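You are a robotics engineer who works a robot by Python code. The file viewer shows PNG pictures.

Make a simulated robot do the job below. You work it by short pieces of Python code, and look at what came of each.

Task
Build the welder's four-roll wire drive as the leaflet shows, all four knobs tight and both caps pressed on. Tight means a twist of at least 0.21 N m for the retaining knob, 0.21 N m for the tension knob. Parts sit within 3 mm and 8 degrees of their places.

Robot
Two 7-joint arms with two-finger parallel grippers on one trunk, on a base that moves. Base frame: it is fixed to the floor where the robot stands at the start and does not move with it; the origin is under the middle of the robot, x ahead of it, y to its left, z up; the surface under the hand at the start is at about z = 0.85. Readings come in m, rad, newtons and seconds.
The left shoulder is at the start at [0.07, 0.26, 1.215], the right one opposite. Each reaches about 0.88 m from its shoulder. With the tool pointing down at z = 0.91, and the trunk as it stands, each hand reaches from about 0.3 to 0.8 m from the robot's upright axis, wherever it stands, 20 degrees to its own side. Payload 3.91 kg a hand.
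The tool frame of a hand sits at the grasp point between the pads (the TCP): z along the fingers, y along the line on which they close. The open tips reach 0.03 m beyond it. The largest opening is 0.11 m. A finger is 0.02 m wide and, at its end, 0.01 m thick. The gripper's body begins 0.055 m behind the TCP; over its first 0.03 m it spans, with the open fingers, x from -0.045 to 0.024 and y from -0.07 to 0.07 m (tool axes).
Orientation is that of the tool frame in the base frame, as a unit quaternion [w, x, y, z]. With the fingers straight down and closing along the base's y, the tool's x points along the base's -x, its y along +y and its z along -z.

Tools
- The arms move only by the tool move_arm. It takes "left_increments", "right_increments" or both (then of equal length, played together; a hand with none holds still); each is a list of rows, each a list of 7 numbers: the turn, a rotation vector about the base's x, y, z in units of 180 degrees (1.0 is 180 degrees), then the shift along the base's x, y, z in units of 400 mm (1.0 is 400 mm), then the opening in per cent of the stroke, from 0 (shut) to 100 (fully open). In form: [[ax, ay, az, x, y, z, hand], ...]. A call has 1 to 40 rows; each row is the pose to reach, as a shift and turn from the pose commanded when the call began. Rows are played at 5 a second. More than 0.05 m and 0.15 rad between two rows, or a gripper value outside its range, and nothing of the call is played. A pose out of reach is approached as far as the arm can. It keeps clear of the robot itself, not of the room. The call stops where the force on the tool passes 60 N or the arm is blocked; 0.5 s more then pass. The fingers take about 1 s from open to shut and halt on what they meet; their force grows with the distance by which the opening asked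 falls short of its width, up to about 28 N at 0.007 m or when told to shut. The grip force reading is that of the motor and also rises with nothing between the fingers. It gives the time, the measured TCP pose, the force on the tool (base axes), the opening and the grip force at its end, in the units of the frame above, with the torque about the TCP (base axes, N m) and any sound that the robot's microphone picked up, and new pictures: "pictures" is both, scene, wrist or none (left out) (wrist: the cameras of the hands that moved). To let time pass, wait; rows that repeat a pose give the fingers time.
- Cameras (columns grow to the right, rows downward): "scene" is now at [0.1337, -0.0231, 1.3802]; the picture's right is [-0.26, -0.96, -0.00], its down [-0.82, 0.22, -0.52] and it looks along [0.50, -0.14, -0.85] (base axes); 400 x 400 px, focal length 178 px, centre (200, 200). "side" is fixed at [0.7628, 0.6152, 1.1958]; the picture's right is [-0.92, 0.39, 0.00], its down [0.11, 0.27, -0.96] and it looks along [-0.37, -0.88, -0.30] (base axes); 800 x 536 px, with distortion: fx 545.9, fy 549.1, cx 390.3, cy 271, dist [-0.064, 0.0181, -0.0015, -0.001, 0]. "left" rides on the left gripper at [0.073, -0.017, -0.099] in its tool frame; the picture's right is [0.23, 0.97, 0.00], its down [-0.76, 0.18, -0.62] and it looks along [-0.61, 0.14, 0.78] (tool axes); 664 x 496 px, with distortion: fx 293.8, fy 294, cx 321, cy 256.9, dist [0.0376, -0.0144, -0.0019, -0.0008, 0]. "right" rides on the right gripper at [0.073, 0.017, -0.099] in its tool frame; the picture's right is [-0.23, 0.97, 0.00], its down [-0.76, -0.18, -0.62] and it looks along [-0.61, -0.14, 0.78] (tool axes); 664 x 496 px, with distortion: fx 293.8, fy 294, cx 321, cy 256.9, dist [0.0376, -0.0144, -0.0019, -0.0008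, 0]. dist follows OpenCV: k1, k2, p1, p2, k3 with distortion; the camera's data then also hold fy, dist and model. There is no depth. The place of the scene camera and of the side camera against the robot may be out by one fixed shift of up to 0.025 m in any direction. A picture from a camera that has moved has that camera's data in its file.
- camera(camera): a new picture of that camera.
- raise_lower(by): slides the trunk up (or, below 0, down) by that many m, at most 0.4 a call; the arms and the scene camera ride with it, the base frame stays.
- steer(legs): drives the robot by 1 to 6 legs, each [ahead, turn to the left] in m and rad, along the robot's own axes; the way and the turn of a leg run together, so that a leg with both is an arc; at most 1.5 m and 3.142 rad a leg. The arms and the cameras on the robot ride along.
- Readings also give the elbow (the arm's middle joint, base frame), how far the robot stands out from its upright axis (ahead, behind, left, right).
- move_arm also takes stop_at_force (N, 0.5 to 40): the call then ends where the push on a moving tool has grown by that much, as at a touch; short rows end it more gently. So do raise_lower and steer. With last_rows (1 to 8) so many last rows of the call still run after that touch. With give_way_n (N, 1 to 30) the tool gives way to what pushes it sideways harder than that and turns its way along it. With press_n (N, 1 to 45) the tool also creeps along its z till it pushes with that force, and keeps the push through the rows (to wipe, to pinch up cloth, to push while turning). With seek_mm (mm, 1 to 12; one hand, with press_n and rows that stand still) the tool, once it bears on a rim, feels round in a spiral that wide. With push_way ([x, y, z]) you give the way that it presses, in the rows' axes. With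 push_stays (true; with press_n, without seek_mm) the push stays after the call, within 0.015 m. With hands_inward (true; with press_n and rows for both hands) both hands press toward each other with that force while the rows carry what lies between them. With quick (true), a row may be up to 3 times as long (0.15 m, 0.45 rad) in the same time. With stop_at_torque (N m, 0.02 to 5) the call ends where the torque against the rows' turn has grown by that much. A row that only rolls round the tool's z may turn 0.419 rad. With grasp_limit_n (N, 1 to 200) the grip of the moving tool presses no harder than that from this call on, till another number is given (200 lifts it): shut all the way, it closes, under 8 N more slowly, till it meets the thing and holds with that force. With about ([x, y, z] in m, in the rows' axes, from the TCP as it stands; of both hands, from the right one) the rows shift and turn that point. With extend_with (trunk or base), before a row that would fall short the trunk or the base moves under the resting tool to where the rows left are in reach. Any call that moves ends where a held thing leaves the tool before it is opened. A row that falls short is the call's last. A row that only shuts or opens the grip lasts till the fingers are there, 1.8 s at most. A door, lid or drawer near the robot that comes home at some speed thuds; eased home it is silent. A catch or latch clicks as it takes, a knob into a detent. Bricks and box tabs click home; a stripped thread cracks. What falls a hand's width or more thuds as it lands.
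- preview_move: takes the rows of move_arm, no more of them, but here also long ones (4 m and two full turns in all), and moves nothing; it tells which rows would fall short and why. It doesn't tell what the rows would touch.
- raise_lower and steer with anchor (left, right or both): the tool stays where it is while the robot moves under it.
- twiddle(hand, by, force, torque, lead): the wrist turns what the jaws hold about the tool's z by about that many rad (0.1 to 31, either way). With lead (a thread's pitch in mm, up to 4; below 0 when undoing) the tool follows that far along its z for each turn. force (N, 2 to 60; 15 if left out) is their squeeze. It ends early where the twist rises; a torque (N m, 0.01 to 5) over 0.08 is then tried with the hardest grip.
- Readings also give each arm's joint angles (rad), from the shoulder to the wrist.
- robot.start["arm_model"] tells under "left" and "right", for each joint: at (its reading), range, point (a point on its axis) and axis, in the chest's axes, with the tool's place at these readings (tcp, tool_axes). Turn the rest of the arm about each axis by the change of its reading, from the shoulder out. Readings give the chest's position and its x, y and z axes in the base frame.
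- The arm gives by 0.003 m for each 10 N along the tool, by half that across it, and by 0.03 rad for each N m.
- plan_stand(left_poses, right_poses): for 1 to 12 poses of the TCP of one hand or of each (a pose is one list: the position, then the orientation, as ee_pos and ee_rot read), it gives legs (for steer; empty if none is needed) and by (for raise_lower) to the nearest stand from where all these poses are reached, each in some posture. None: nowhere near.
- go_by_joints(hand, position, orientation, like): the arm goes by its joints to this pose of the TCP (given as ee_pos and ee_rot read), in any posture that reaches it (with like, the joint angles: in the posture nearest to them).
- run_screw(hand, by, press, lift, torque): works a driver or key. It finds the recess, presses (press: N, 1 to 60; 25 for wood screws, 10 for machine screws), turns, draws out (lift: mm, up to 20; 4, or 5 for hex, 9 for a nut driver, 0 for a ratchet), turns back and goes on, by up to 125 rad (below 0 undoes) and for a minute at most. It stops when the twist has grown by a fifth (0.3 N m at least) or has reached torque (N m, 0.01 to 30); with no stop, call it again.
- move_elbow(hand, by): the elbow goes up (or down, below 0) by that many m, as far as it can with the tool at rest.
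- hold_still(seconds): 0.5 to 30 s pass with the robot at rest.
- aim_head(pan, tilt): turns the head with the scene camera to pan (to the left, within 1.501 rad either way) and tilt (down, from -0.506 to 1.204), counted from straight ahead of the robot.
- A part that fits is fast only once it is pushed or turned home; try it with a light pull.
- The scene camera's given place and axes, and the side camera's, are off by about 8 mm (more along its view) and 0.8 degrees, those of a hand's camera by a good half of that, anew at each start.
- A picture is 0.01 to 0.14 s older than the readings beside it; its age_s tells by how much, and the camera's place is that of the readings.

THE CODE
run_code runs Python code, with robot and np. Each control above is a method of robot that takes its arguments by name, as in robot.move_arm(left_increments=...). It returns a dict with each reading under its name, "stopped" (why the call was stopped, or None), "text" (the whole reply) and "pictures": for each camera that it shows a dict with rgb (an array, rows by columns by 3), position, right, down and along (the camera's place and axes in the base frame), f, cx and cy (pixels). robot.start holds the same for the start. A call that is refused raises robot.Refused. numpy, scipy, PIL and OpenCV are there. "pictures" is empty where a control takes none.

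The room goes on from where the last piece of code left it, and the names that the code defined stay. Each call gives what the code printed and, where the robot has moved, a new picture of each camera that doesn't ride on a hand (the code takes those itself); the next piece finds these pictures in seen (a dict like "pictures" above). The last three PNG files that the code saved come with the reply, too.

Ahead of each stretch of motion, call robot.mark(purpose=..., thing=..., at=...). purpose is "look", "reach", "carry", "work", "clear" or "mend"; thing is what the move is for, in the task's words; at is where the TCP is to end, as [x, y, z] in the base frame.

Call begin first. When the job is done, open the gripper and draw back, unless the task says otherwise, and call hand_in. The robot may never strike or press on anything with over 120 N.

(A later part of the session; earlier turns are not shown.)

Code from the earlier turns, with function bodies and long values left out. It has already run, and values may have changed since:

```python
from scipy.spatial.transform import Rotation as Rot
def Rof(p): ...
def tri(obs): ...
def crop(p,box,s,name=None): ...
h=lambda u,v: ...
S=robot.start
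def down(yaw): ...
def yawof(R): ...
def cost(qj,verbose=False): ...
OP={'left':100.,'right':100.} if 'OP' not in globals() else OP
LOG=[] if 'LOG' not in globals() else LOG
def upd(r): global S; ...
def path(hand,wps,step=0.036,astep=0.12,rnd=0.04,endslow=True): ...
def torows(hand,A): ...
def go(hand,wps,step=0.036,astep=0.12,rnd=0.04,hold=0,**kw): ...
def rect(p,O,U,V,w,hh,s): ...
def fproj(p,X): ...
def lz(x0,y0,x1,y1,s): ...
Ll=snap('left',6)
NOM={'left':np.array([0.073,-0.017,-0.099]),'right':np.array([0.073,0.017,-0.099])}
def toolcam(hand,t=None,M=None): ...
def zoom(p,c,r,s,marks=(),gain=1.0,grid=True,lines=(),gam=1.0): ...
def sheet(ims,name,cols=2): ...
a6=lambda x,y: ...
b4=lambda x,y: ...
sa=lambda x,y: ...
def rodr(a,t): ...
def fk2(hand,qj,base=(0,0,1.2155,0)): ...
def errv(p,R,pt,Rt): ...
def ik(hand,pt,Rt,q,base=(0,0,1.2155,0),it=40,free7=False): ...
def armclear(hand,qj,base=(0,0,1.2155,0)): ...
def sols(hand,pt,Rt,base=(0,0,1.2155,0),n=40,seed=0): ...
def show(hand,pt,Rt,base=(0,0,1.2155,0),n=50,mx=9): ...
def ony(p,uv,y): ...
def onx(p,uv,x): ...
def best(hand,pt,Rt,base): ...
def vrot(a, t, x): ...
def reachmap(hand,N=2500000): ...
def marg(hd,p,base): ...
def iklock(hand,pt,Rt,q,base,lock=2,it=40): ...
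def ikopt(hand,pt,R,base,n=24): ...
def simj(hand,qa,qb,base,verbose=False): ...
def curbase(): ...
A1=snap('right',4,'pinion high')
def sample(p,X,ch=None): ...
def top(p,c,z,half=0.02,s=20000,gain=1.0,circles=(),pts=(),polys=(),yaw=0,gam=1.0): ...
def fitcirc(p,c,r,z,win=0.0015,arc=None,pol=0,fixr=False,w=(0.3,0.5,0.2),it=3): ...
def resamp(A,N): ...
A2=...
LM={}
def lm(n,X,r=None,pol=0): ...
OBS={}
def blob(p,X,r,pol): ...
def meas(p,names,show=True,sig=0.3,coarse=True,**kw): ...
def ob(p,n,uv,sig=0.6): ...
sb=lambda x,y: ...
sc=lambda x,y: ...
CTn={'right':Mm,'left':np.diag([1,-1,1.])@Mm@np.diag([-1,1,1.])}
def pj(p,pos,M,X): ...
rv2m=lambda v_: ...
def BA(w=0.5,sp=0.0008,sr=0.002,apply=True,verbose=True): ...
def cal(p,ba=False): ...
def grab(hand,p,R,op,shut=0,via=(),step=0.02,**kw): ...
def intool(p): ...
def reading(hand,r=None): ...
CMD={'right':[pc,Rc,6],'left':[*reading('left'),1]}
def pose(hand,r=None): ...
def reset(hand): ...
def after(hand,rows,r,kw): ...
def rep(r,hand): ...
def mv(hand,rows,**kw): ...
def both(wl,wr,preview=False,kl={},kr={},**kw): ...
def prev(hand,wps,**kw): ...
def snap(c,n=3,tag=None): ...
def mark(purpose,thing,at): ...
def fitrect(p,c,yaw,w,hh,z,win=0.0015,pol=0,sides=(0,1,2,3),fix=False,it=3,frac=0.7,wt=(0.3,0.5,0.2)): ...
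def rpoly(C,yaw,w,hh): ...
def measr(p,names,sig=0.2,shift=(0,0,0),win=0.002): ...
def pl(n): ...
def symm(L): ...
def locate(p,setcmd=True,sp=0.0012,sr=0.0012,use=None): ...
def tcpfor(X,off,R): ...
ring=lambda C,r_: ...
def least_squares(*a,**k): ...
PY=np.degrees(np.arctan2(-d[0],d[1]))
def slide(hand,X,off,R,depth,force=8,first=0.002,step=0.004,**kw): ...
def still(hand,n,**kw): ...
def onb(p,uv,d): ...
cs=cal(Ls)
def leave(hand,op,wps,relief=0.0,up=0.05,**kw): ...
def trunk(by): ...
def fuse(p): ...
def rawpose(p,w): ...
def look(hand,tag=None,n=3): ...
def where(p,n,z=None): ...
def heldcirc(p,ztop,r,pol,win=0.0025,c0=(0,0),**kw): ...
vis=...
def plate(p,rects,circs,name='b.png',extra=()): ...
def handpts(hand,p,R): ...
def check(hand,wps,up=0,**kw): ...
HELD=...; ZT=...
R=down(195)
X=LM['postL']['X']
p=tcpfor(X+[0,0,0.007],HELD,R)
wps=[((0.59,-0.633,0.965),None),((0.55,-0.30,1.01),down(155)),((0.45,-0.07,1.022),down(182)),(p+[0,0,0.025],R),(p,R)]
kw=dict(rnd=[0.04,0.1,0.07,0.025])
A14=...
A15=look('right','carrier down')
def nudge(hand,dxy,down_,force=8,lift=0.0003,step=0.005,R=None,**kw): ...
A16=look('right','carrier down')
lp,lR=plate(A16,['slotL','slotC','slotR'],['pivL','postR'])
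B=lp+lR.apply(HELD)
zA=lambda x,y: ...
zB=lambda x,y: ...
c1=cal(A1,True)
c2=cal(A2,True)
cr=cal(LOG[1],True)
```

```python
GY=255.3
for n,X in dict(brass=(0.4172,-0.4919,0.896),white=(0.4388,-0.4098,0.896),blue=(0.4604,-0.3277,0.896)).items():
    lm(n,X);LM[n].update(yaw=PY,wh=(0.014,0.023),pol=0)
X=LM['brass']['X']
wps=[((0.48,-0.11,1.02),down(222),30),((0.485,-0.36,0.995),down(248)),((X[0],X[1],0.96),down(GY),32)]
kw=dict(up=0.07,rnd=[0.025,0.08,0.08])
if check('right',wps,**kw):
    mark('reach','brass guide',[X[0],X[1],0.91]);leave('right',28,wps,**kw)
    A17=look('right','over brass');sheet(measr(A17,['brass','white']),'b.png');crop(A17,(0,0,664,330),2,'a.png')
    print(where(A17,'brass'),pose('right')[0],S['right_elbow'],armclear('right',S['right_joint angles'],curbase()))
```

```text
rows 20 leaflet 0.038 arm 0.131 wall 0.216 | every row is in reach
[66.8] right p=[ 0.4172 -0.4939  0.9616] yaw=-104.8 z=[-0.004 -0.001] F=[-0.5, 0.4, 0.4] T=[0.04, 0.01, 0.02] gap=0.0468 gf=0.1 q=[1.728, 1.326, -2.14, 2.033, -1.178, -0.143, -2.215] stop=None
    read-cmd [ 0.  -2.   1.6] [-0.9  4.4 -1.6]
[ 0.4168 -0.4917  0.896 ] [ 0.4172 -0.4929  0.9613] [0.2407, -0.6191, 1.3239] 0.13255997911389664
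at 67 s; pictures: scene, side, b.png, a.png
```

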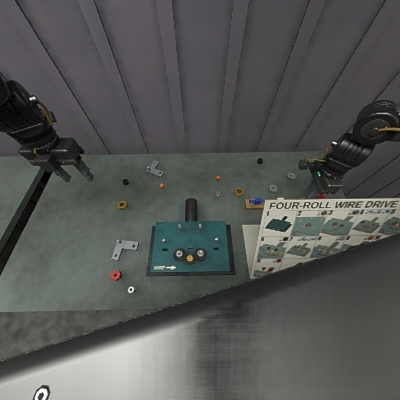

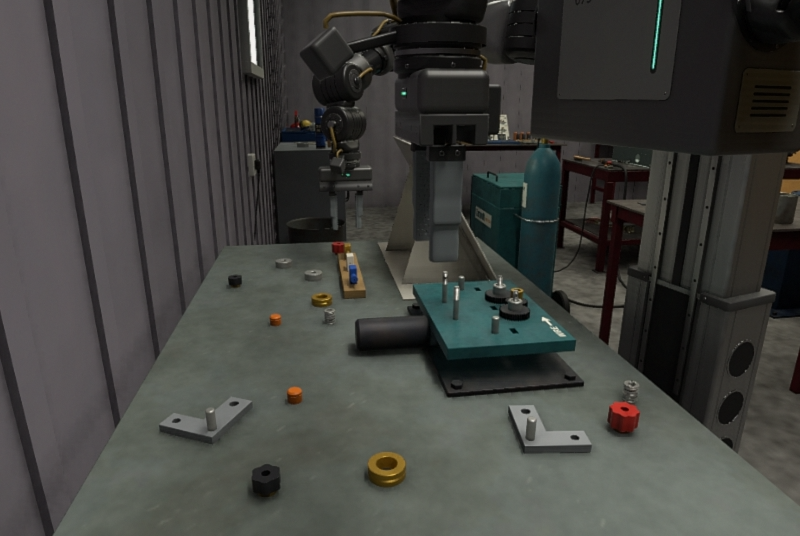

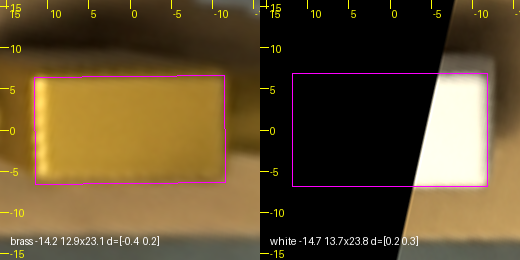

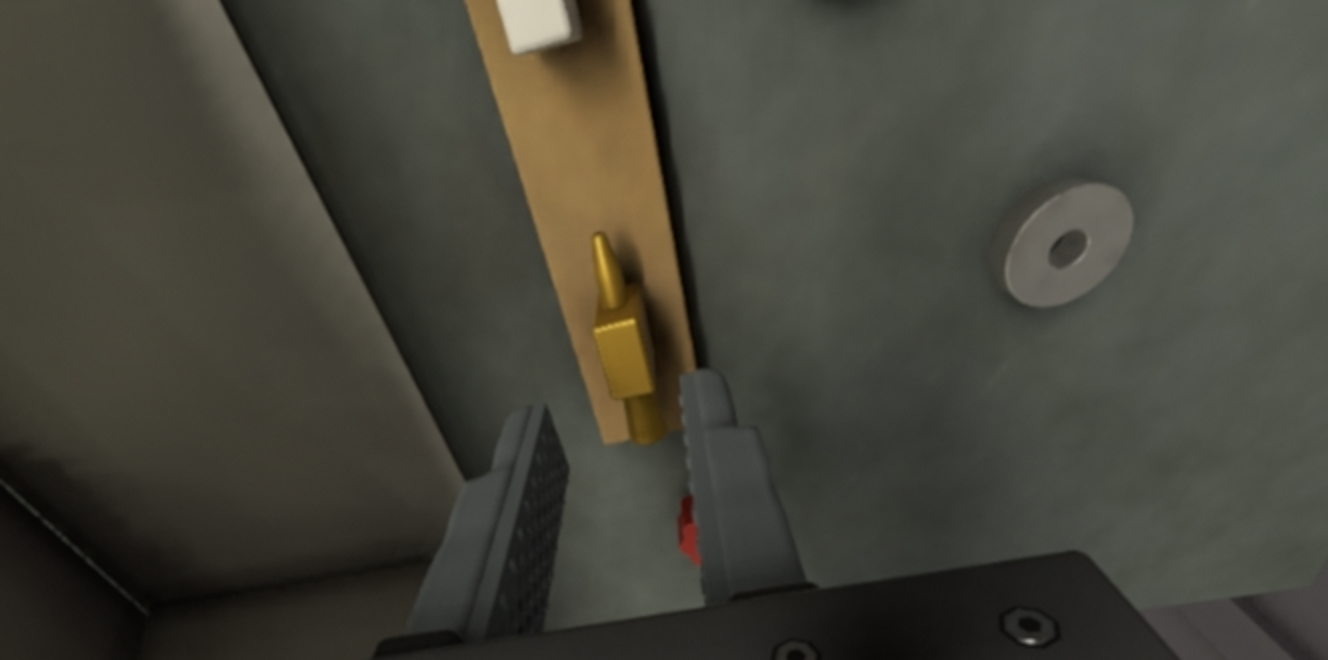

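```python
OBS.pop((A17['i'],'white'))
_path=path
def path(hand,wps,*a,**k):
    A=_path(hand,wps,*a,**k);cur=OP[hand];fin=A[-1,6];o=A[:,6].copy()
    for i in range(len(A)):
        tgt=o[min(i+2,len(A)-1)]
        if abs(tgt-cur)>=4 and (abs(tgt-fin)>=4 or abs(tgt-fin)<1e-6): cur=tgt
        elif abs(tgt-cur)>=4: cur=fin
        A[i,6]=cur
    return A
def blend(hand,p,R,g=0.5):
    p0,R0,n=CMD[hand]
    CMD[hand]=[p0+g*(p-p0),Rot.from_rotvec(g*(R*R0.inv()).as_rotvec())*R0,n]
def fuse(p):
    Rc=Rot.from_matrix(Rof(p)@CTn[p['cam']].T);pc=p['position']-Rc.apply(NOM[p['cam']]);pr,Rr_=p['rd'];p['cmd']=(p['tp'],p['tR'])
    p['tp']=0.25*p['tp']+0.5*pr+0.25*pc;p['tR']=Rot.concatenate([p['tR'],Rr_,Rc]).mean(weights=[0.1,0.55,0.35]);p['fused']=True
    blend(p['cam'],p['tp'],p['tR'],0.35);return p
_locate=locate
def locate(p,g=0.5,**k):
    lp,lR=_locate(p,setcmd=False,**k)
    if 'cmd' in p: CMD[p['cam']][:2]=p['cmd']
    blend(p['cam'],lp,lR,g);return lp,lR
def after(hand,rows,r,kw):
    a=np.array(rows[-1]);p,R,n=CMD[hand]
    R=Rot.from_rotvec(a[:3]*np.pi)*R;p=p+a[3:6]*0.4;pr,Rr_=reading(hand)
    if r.get('stopped') or 'press_n' in kw or 'give_way_n' in kw or np.linalg.norm(pr-p)>0.006:
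        print('    (cmd reset; read-cmd',((pr-p)*1000).round(1),')')
        keep='seek_mm' not in kw and 'give_way_n' not in kw and np.linalg.norm((pr-p)[:2])<0.003
        CMD[hand]=[np.r_[p[:2],pr[2]] if keep else pr,R if (Rr_*R.inv()).magnitude()<0.012 else Rr_,3 if keep else 1];return
    print('    read-cmd',((pr-p)*1000).round(1),((Rr_*R.inv()).as_rotvec()*1000).round(1))
    if np.linalg.norm(S[hand+'_contact_force'])<2.5:
        n+=1;g=max(1/n,0.1);p=p+g*(pr-p);R=Rot.from_rotvec(g*(Rr_*R.inv()).as_rotvec())*R
    CMD[hand]=[p,R,n]
CMD['right'][0]=0.5*CMD['right'][0]+0.5*A17['cmd'][0]
X=where(A17,'brass');GY=255.5
grab('right',(X[0],X[1],0.910),down(GY),32)
A18=look('right','brass gripped');ZT=0.896-A18['tp'][2]
def heldrect(p,zt,c0=(0,0),w=0.0232,hh=0.013,**kw):
    t=intool(p);C,yw,w_,h_=fitrect(t,c0,0,w,hh,zt,win=0.002,**kw);print('held',(C*1000).round(2),round(yw,1),round(w_*1000,2),round(h_*1000,2))
    return np.array([C[0],-C[1]]),top(t,(0,0),zt,half=0.035,s=10000,gain=1.5,polys=[rpoly(C,yw,w_,h_)])
xy,I=heldrect(A18,ZT);I.save('b.png');crop(A18,(160,60,480,330),3,'a.png')
```

```text
[69.1] right p=[ 0.4169 -0.4914  0.909 ] yaw=-104.8 z=[0. 0.] F=[1.0, -0.5, -0.6] T=[0.02, 0.0, -0.02] gap=0.0134 gf=28.3 q=[1.504, 1.283, -2.087, 1.944, -1.028, -0.222, -2.276] stop=None
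    right_mean force : [-0.01, 0.24, 0.12]
    read-cmd [ 0.1  0.3 -1. ] [-0.   0.  -5.1]
held [ -0.01   0.52 -13.18] 0.5 23.04 12.02
at 69 s; pictures: scene, side, b.png, a.png
```

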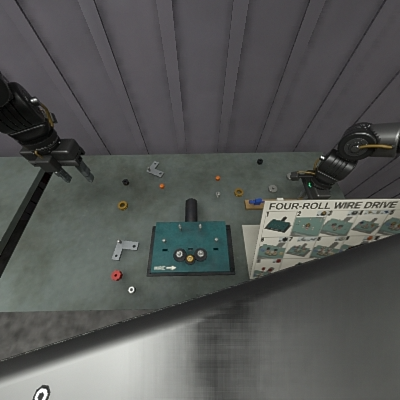

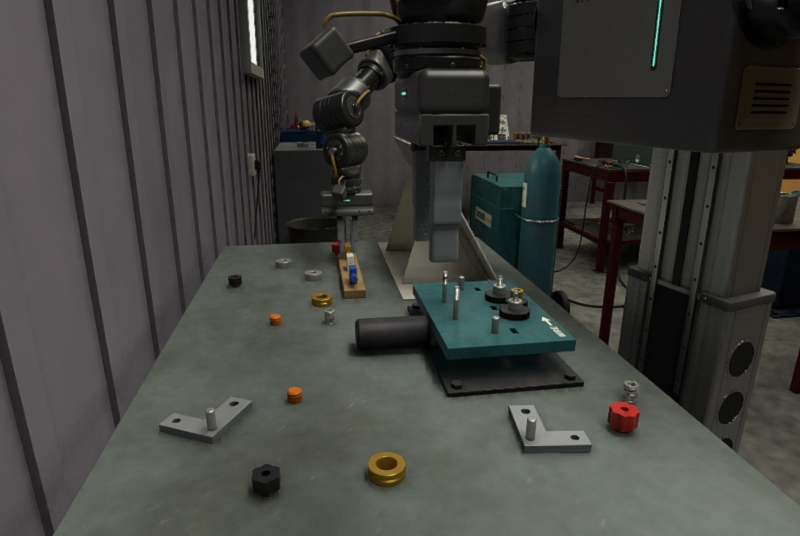

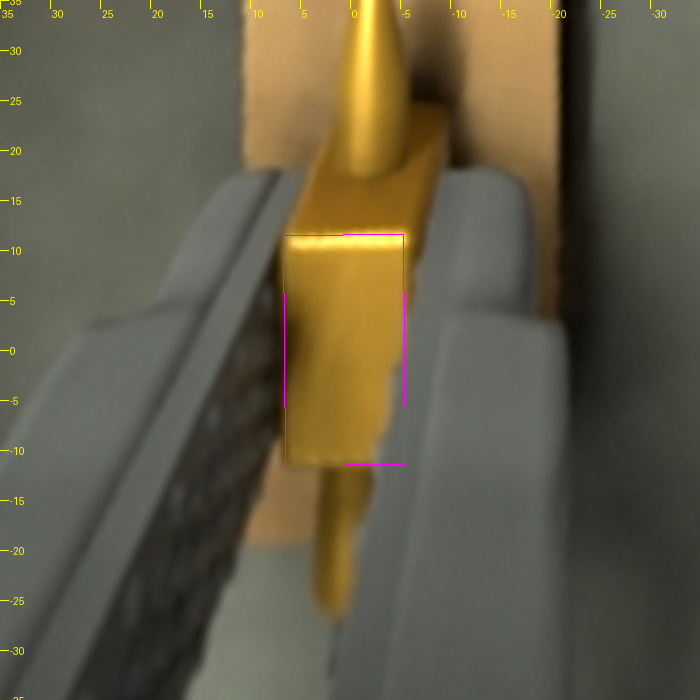

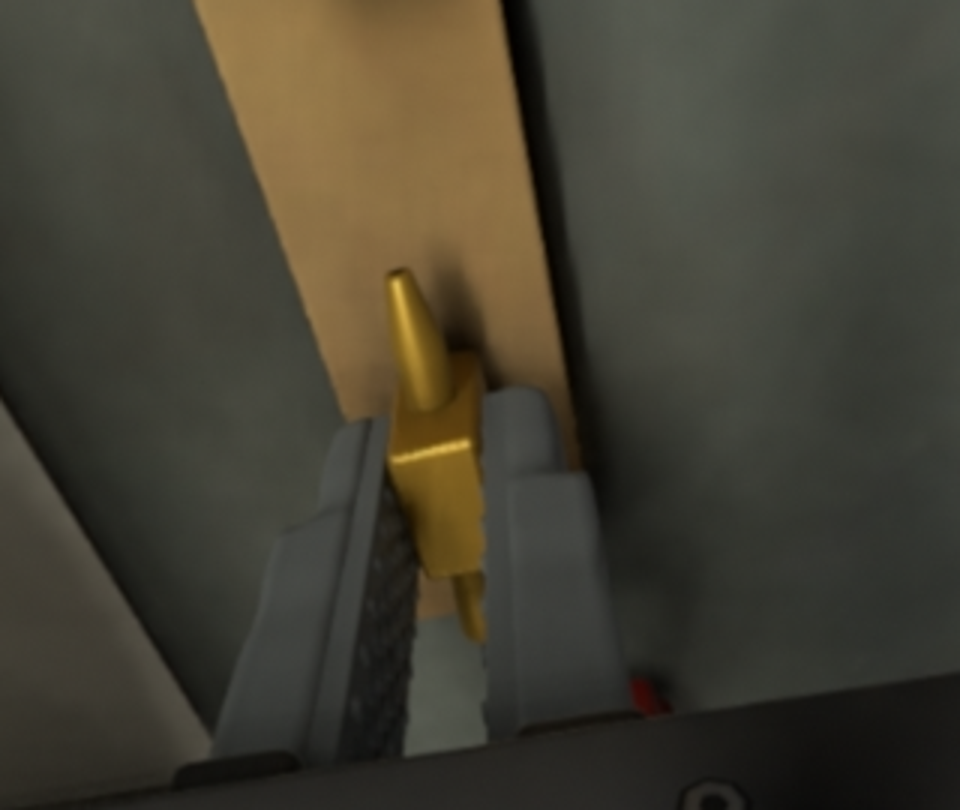

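```python
HELD=np.array([-0.0001,0.0,A18['tp'][2]-0.866])   # underside of the guide's body
R=down(255.4);X=LM['slotR']['X'];p=tcpfor(X+[0,0,0.021],HELD,R);p0=pose('right')[0]
wps=[(p0+[0,0,0.075],None),((0.49,-0.33,1.01),None),((0.47,-0.11,1.025),R),(p+[0,0,0.05],R),(p,R)];kw=dict(rnd=[0.035,0.08,0.07,0.025])
if check('right',wps,**kw):
    mark('carry','brass guide',p-[0,0,0.021]);go('right',wps,**kw)
    A19=look('right','brass at slot');crop(A19,(0,0,664,330),2,'a.png')
    print(vis(A19,['slotL','slotC','slotR','pivL','pivR','postR','postL','studL','studR']))
    xy,I=heldrect(A19,ZT)
    s9=snap('side',4);B=A19['tp']+A19['tR'].apply(HELD)
    J=zoom(s9,fproj(cs,B)[0],25,14,gain=1.8,lines=[fproj(cs,np.array(rpoly(B-[0,0,d],PY,w_,h_))) for d,w_,h_ in[(0,0.014,0.024),(0.014,0.007,0.016)]]);sheet([I,J],'b.png')
```

```text
rows 20 leaflet 0.039 arm 0.126 wall 0.221 | right hand would fall short: row 18 (row 18: joint 4 at its end (1 is at the shoulder); short by 0.005 m and 0.0 rad; another posture of the arm reaches the last pose; with extend_with the robot looks for a place from which the rows are in reach)
at 69 s; pictures: scene, side
```

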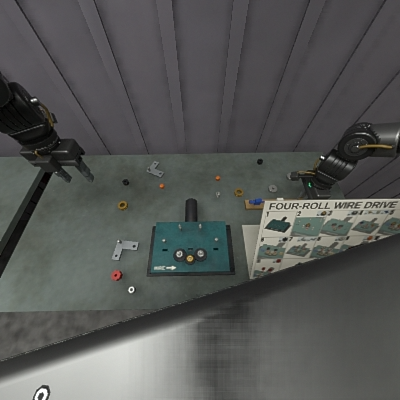

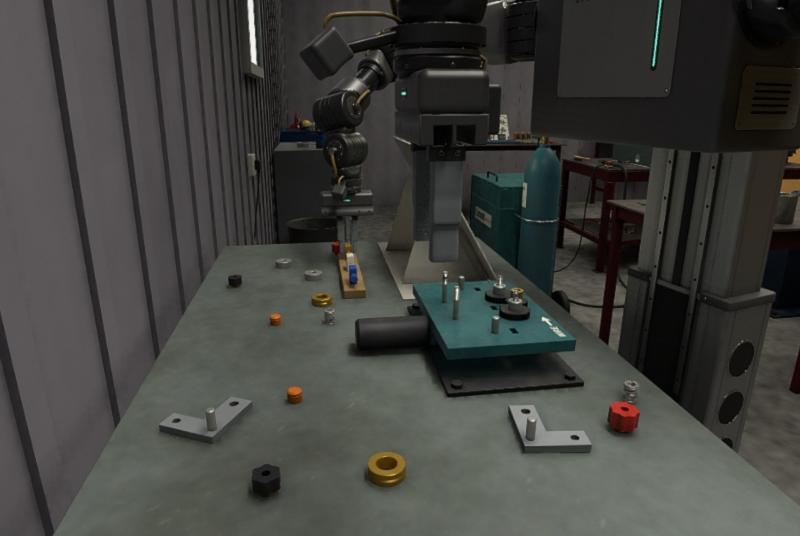

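```python
mark('carry','brass guide',p-[0,0,0.021]);trunk(0.05);p0=pose('right')[0]
wps=[((0.49,-0.33,1.01),None),((0.47,-0.11,1.025),R),(p+[0,0,0.05],R),(p,R)];kw=dict(rnd=[0.08,0.07,0.025])
if check('right',wps,**kw):
    go('right',wps,**kw)
    A19=look('right','brass at slot');crop(A19,(0,0,664,330),2,'a.png')
    print(vis(A19,['slotL','slotC','slotR','pivL','pivR','postR','postL','studL','studR']))
    xy,I=heldrect(A19,ZT)
    s9=snap('side',4);B=A19['tp']+A19['tR'].apply(HELD)
    J=zoom(s9,fproj(cs,B)[0],25,14,gain=1.8,lines=[fproj(cs,np.array(rpoly(B-[0,0,d],PY,w_,h_))) for d,w_,h_ in[(0,0.014,0.024),(0.014,0.007,0.016)]]);sheet([I,J],'b.png')
```

```text
right read-cmd [ 0.2 -0.3 -0.5]
left read-cmd [ 1.1 -0.5 -1.9]
[0.0557, 0.0005, 1.369] None
rows 18 leaflet 0.040 arm 0.134 wall 0.221 | every row is in reach
[74.5] right p=[ 0.3222 -0.1032  0.9677] yaw=-104.8 z=[0.002 0.001] F=[0.6, -0.4, -1.4] T=[0.01, 0.02, 0.01] gap=0.0134 gf=27.7 q=[1.47, 0.003, -2.143, 2.368, -1.223, -0.476, -0.571] stop=None
    read-cmd [-0.3  1.5  0. ] [ 1.2 -1.6 -3.4]
[('slotL', [200.0, -238.0]), ('slotC', [264.0, -7.0]), ('slotR', [313.0, 185.0]), ('pivL', [355.0, 620.0]), ('pivR', [363.0, 195.0]), ('postR', [234.0, 117.0]), ('postL', [126.0, -167.0]), ('studL', [479.0, -274.0]), ('studR', [475.0, 60.0])]
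held [  0.01   0.45 -13.18] 2.2 23.01 12.28
at 75 s; pictures: scene, side, a.png, b.png
```

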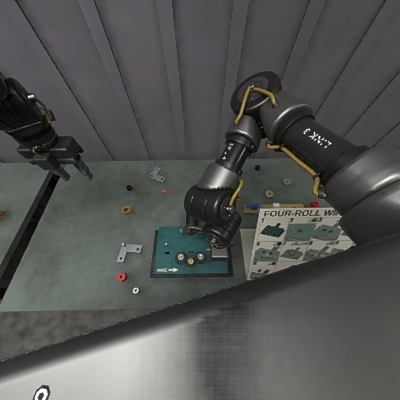

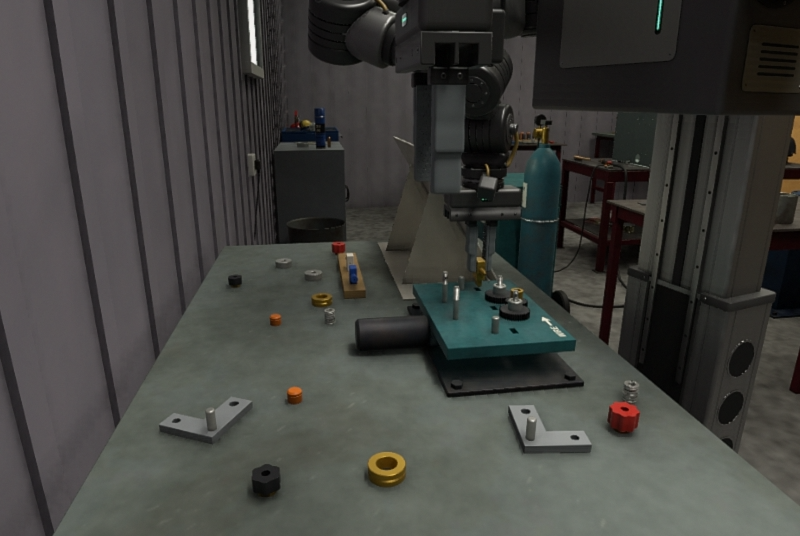

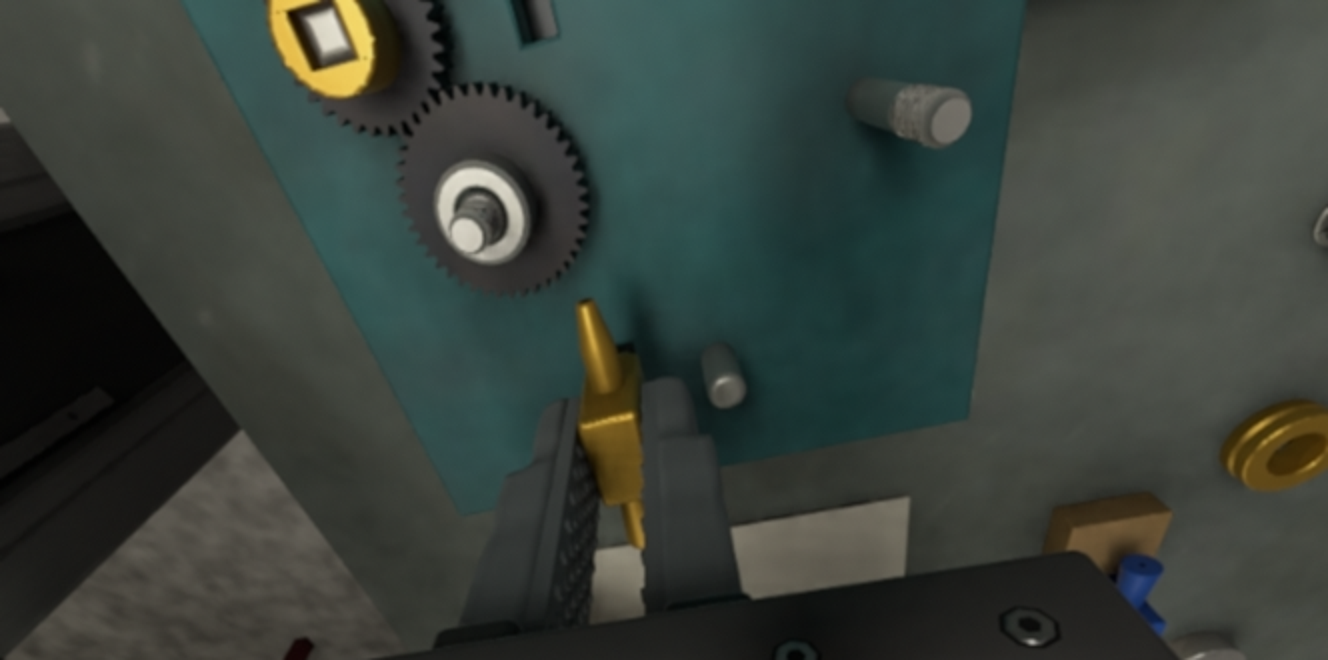

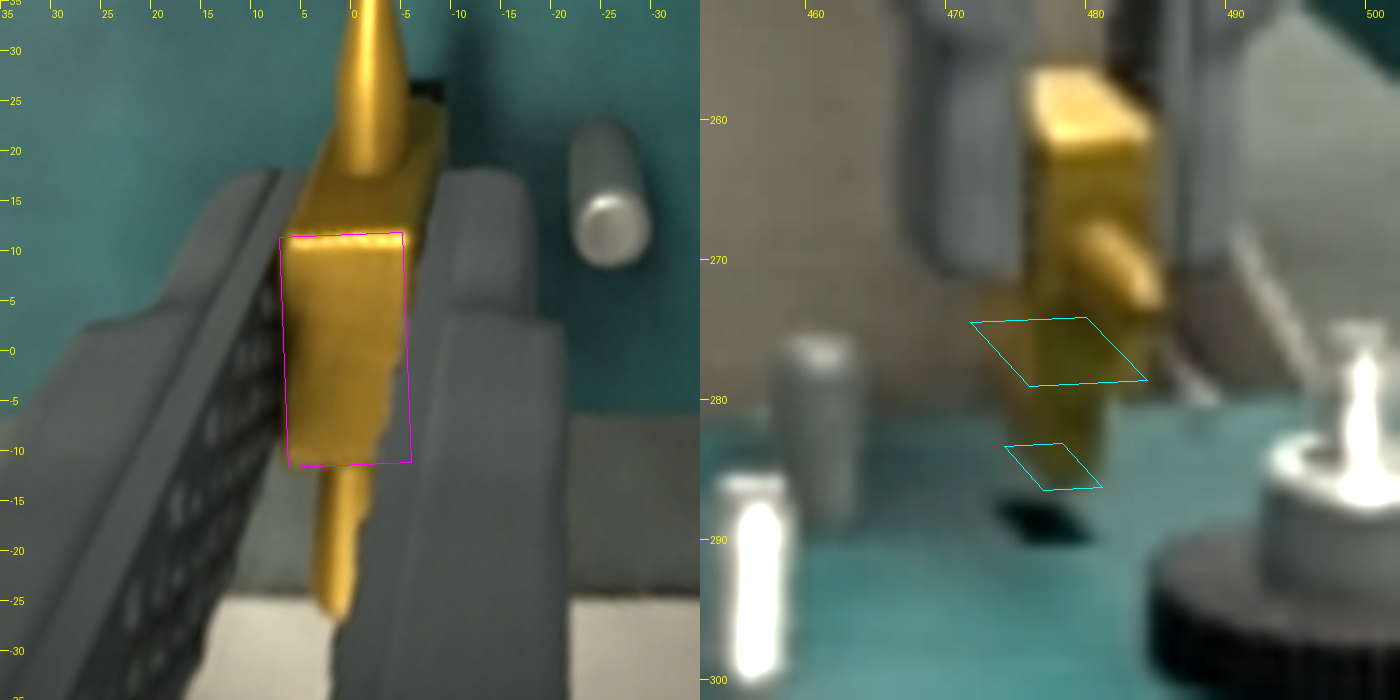

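```python
for n in('pivL','pivR'): LM[n]['r']=0.0034
ob(A19,'cFR',h(968.5,418.5),0.5)
lp,lR=plate(A19,['shaft'],['pivR','postR','studR','rollR'])
print('offset mm',(lp+lR.apply(HELD)-X)*1000,yawof(lR),(pose('right')[0]+R.apply(HELD)-X)*1000)
```

```text
located-cmd [ 0.06 -0.13 -0.86 -3.49 -1.23  0.28] res {'cFR': [-1.4, -0.0], 'shaft': [0.1, 0.3], 'pivR': [-0.3, -0.4], 'postR': [-0.1, -0.2], 'studR': [0.2, -0.1], 'rollR': [0.1, 0.3]}
offset mm [-0.1885  1.1487 20.2299] -104.69908772056769 [-0.2126  0.8575 20.6183]
at 75 s; pictures: b.png
```

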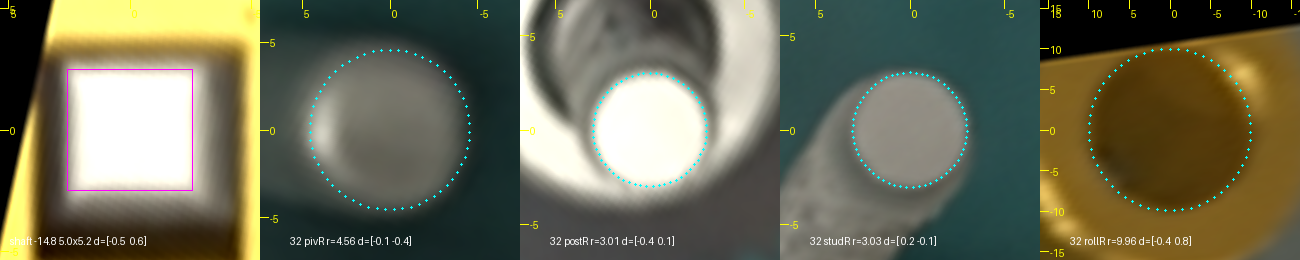

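```python
for n in('pivR','rollR'): OBS.pop((A19['i'],n))
r=slide('right',X+[0,0,0.014],HELD,R,0.017,first=0.003)
A20=look('right','brass down')
lp,lR=plate(A20,[],['postR','studR'])
B=lp+lR.apply(HELD);print('offset mm',(B-X)*1000)
crop(A20,(100,40,560,330),3,'a.png');crop(snap('side'),(440,230,580,370),6,'c.png')
```

```text
[76.7] right p=[ 0.3216 -0.1048  0.9486] yaw=-104.8 z=[0. 0.] F=[0.1, 0.1, -0.4] T=[-0.04, 0.03, 0.01] gap=0.0134 gf=28.4 q=[1.421, 0.021, -2.164, 2.32, -1.215, -0.51, -0.63] stop=stopped in row 7 (right hand): the force on the tool changed by as much as was asked; the commanded pose now lies on the row's line, as far along as the tool got
    stopped in row 7 (right hand) : the force on the tool changed by as much as was asked; the commanded pose now lies on the row's line, as far along as the tool got
    (cmd reset; read-cmd [-0.9 -0.1  4.9] )
located-cmd [ 0.62  0.34 -0.49  0.   -0.09 -0.45] res {'postR': [-0.0, -0.1], 'studR': [0.0, 0.0]}
offset mm [0.4413 0.0279 1.204 ]
at 77 s; pictures: scene, side, b.png, a.png, c.png
```

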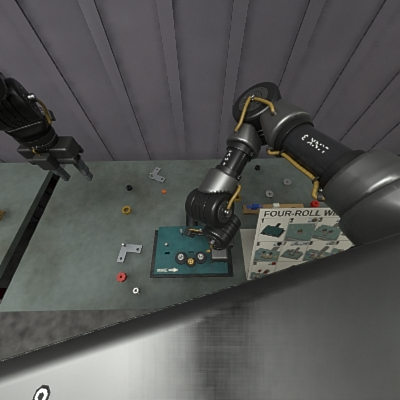

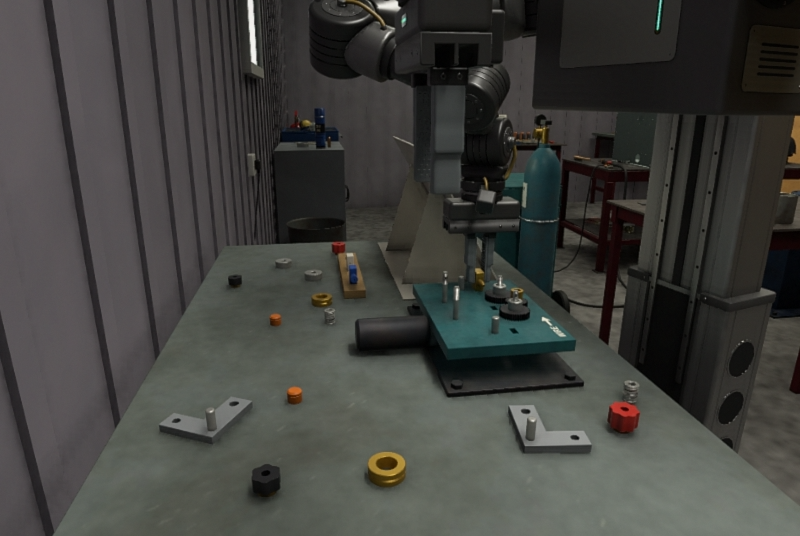

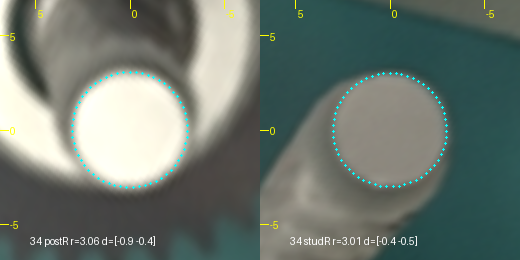

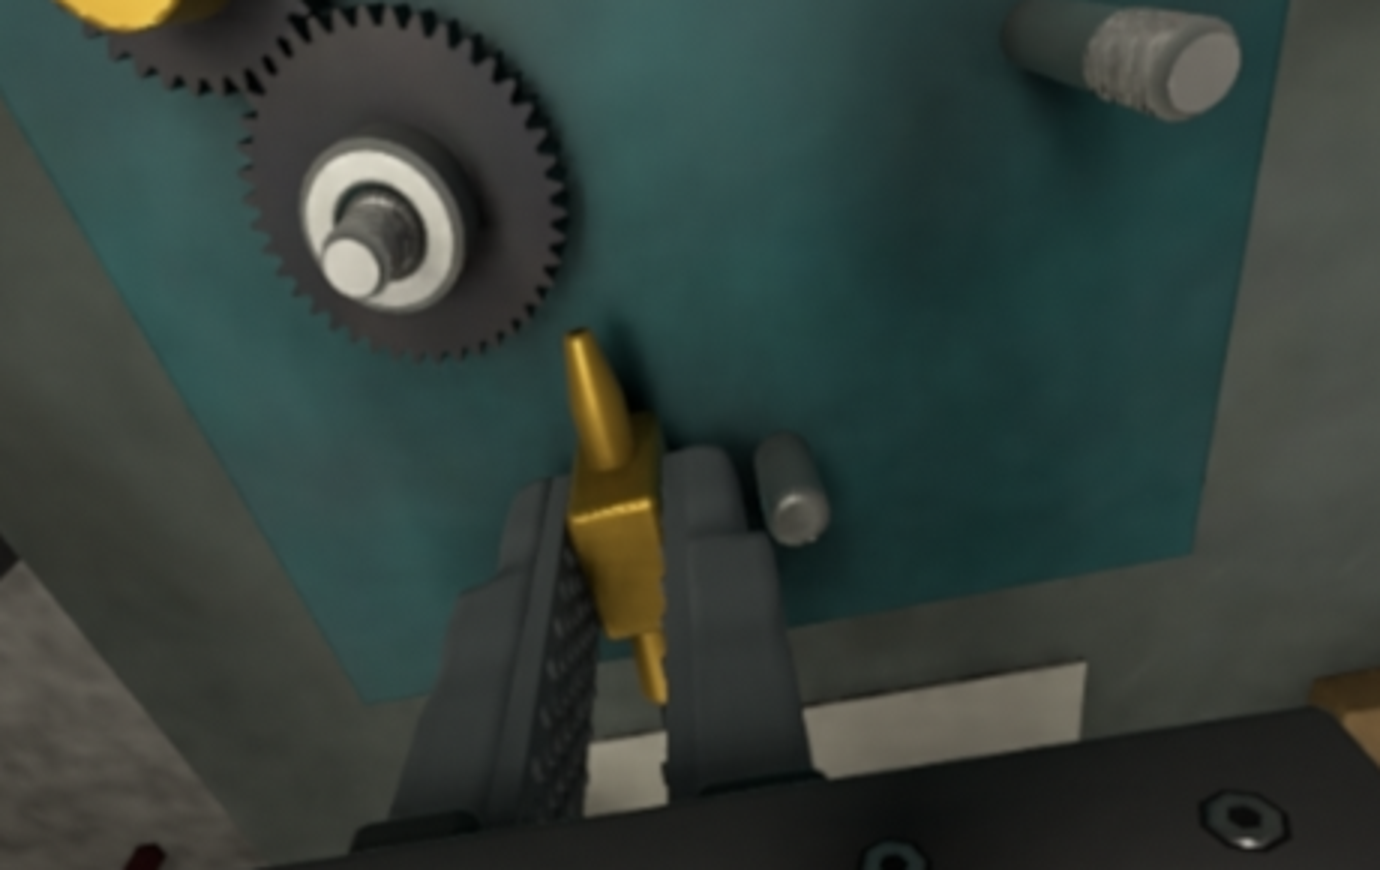

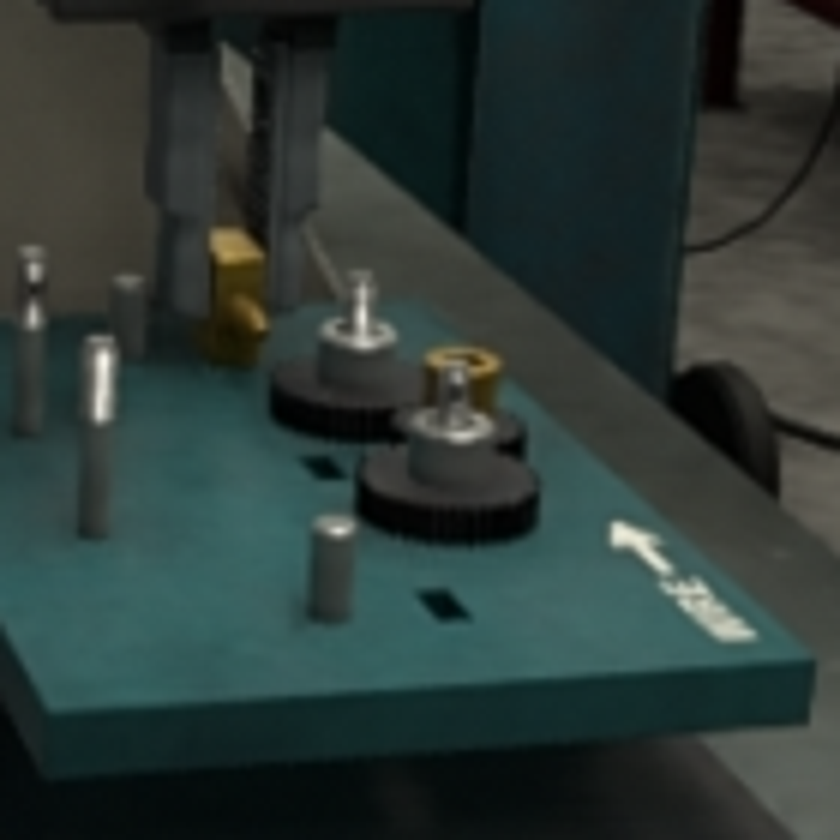

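```python
def fetchguide(n,rel=20):
    global HELD,ZT
    X=LM[n]['X'];p0=pose('right')[0]
    wps=[((0.47,-0.11,1.015),down(GY),30),((0.49,-0.28,0.995),None),((X[0],X[1],0.96),None)] if n!='blue' else [((0.47,-0.11,1.015),down(GY),30),((X[0]+0.015,X[1]+0.03,0.99),None),((X[0],X[1],0.96),None)]
    kw=dict(up=0.06,rnd=[0.025,0.07,0.06])
    if not check('right',wps,**kw): return
    mark('reach',n+' guide',[X[0],X[1],0.91]);leave('right',rel,wps,**kw)
    A=look('right','over '+n);ims=measr(A,[n]);crop(A,(0,0,664,330),2,'a.png');Y=where(A,n);print(Y,pose('right')[0])
    if np.linalg.norm(Y-X)<0.003:
        grab('right',(Y[0],Y[1],0.910),down(GY),30)
        A=look('right',n+' gripped');ZT=0.896-A['tp'][2];xy,I=heldrect(A,ZT);ims.append(I);HELD=np.array([xy[0],0,A['tp'][2]-0.866])
    sheet(ims,'b.png')
fetchguide('white')
```

```text
rows 16 leaflet 0.043 arm 0.130 wall 0.230 | every row is in reach
[80.8] right p=[ 0.4375 -0.4092  0.9587] yaw=-104.4 z=[0. 0.] F=[0.0, -0.2, -0.1] T=[0.02, -0.01, -0.01] gap=0.0304 gf=0.2 q=[1.538, 1.065, -2.143, 2.033, -1.026, -0.271, -1.993] stop=None
    read-cmd [-1.3  0.6 -1.3] [0.  0.  2.1]
[ 0.4383 -0.4094  0.896 ] [ 0.4383 -0.4095  0.9595]
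[83.0] right p=[ 0.4393 -0.4107  0.9111] yaw=-104.8 z=[-0.002 -0.001] F=[0.0, 1.0, -0.5] T=[-0.02, 0.01, -0.01] gap=0.0131 gf=28.0 q=[1.41, 1.021, -2.147, 1.92, -0.913, -0.305, -2.063] stop=None
    right_mean force : [-0.16, 0.27, 0.1]
    read-cmd [ 1.  -1.3  1.1] [-1.2  1.6 -5.1]
held [  0.82   0.41 -15.04] 1.0 23.97 12.85
at 83 s; pictures: scene, side, a.png, b.png
```

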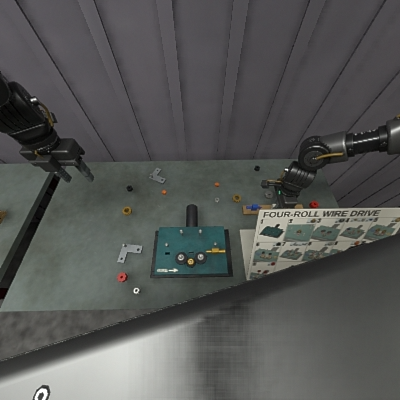

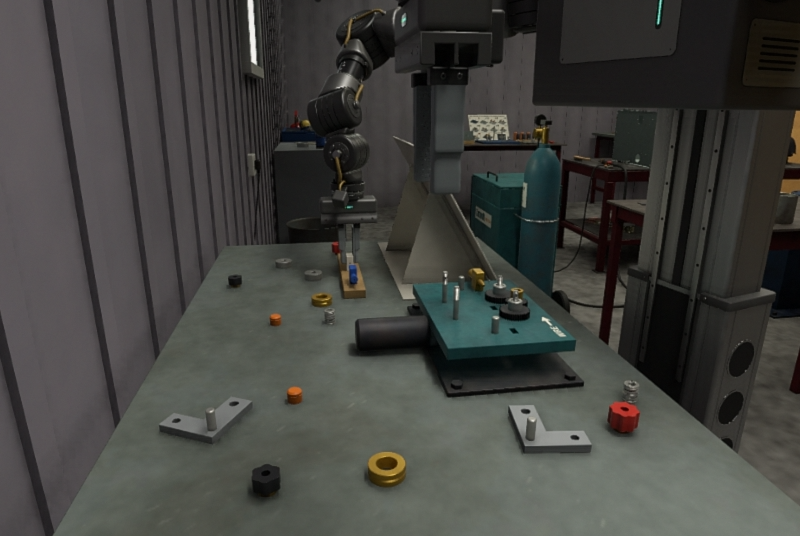

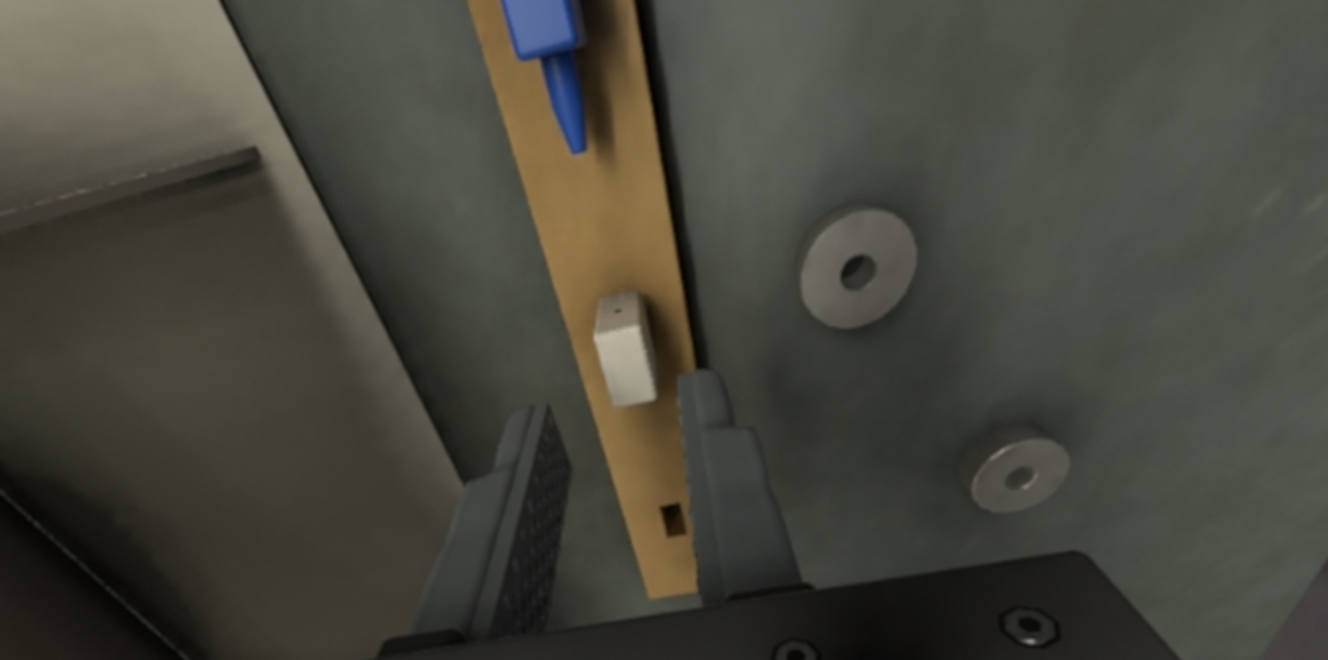

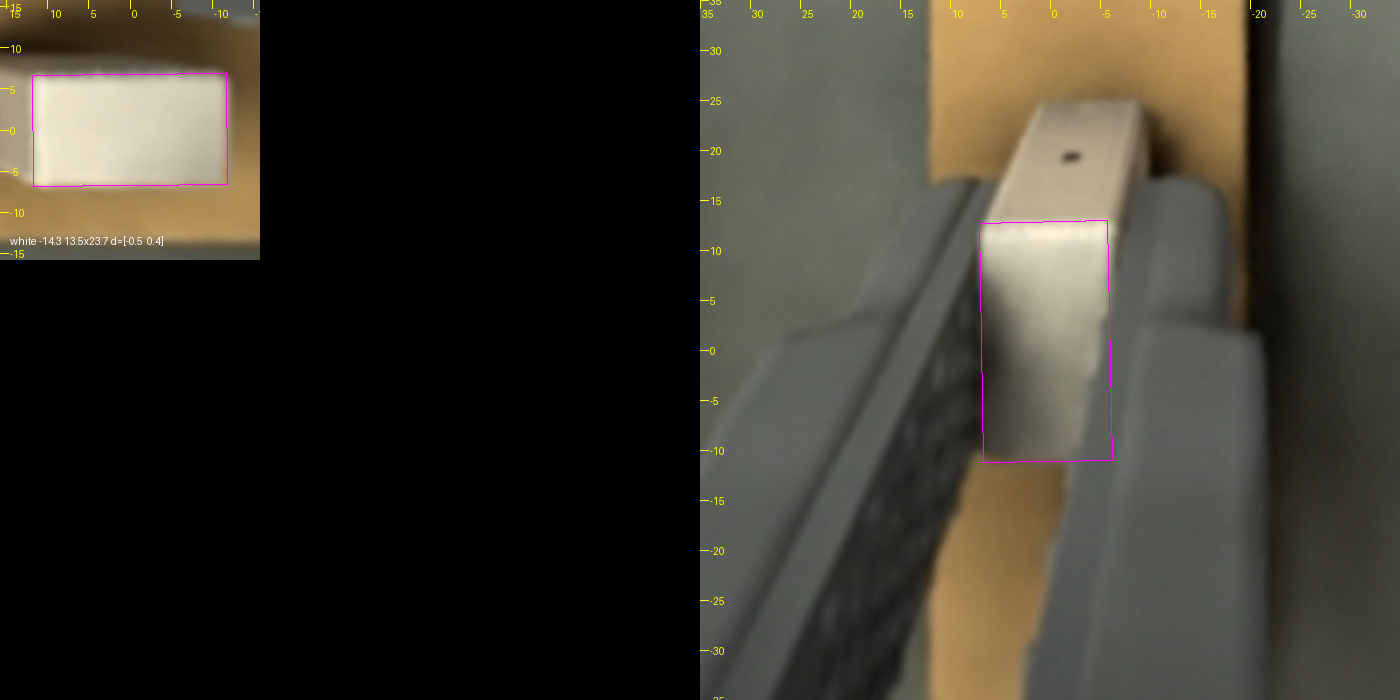

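```python
def carryguide(n,slot):
    R=down(255.4);X=LM[slot]['X'];p=tcpfor(X+[0,0,0.020],HELD,R);p0=pose('right')[0]
    wps=[(p0+[0,0,0.08],None),((0.495,min(p0[1]+0.14,-0.2),1.02),None),((0.46,-0.09,1.035),R),(p+[0,0,0.06],R),(p,R)];kw=dict(rnd=[0.035,0.08,0.07,0.03])
    if check('right',wps,**kw):
        mark('carry',n+' guide',p-[0,0,0.02]);go('right',wps,**kw)
        A=look('right',n+' at slot');crop(A,(0,0,664,330),2,'a.png')
        print(vis(A,['slotL','slotC','pivL','pivR','postR','postL','studL','studR','shaft','armNp','armNs','redL','springL']));return A
HELD[0]=0.0007
A21=carryguide('white','slotC');X=LM['slotC']['X'];R=down(255.4)
xy,I=heldrect(A21,ZT);I.save('c.png')
lp,lR=plate(A21,[],['postL','studL'])
print('offset mm',(lp+lR.apply(HELD)-X)*1000,yawof(lR),(pose('right')[0]+R.apply(HELD)-X)*1000)
```

```text
rows 18 leaflet 0.042 arm 0.126 wall 0.230 | every row is in reach
[87.1] right p=[ 0.3447 -0.0224  0.9695] yaw=-104.3 z=[0.001 0.006] F=[0.8, -0.2, 1.1] T=[0.03, 0.0, 0.01] gap=0.0131 gf=27.6 q=[1.473, -0.136, -2.072, 2.128, -1.194, -0.339, -0.665] stop=None
    read-cmd [0.8 0.6 1. ] [ 5.6 -0.7  5.4]
[('slotL', [264.0, -11.0]), ('slotC', [312.0, 182.0]), ('pivL', [328.0, -47.0]), ('pivR', [377.0, 301.0]), ('postR', [292.0, 271.0]), ('postL', [249.0, 154.0]), ('studL', [467.0, 113.0]), ('studR', [455.0, 257.0]), ('shaft', [250.0, 212.0]), ('armNp', [294.0, 2.0]), ('armNs', [4927.0, 19036.0]), ('redL', [3368.0, 5937.0]), ('springL', [-14.0, -147.0])]
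held [  0.83   0.18 -15.04] 1.8 24.19 13.15
located-cmd [-0.6  -0.15 -1.23 -0.01 -0.1  -0.44] res {'postL': [0.0, -0.1], 'studL': [-0.0, 0.1]}
offset mm [-0.476   0.5571 19.2653] -104.23609649025896 [-0.197   0.1984 19.711 ]
at 87 s; pictures: scene, side, a.png, c.png, b.png
```

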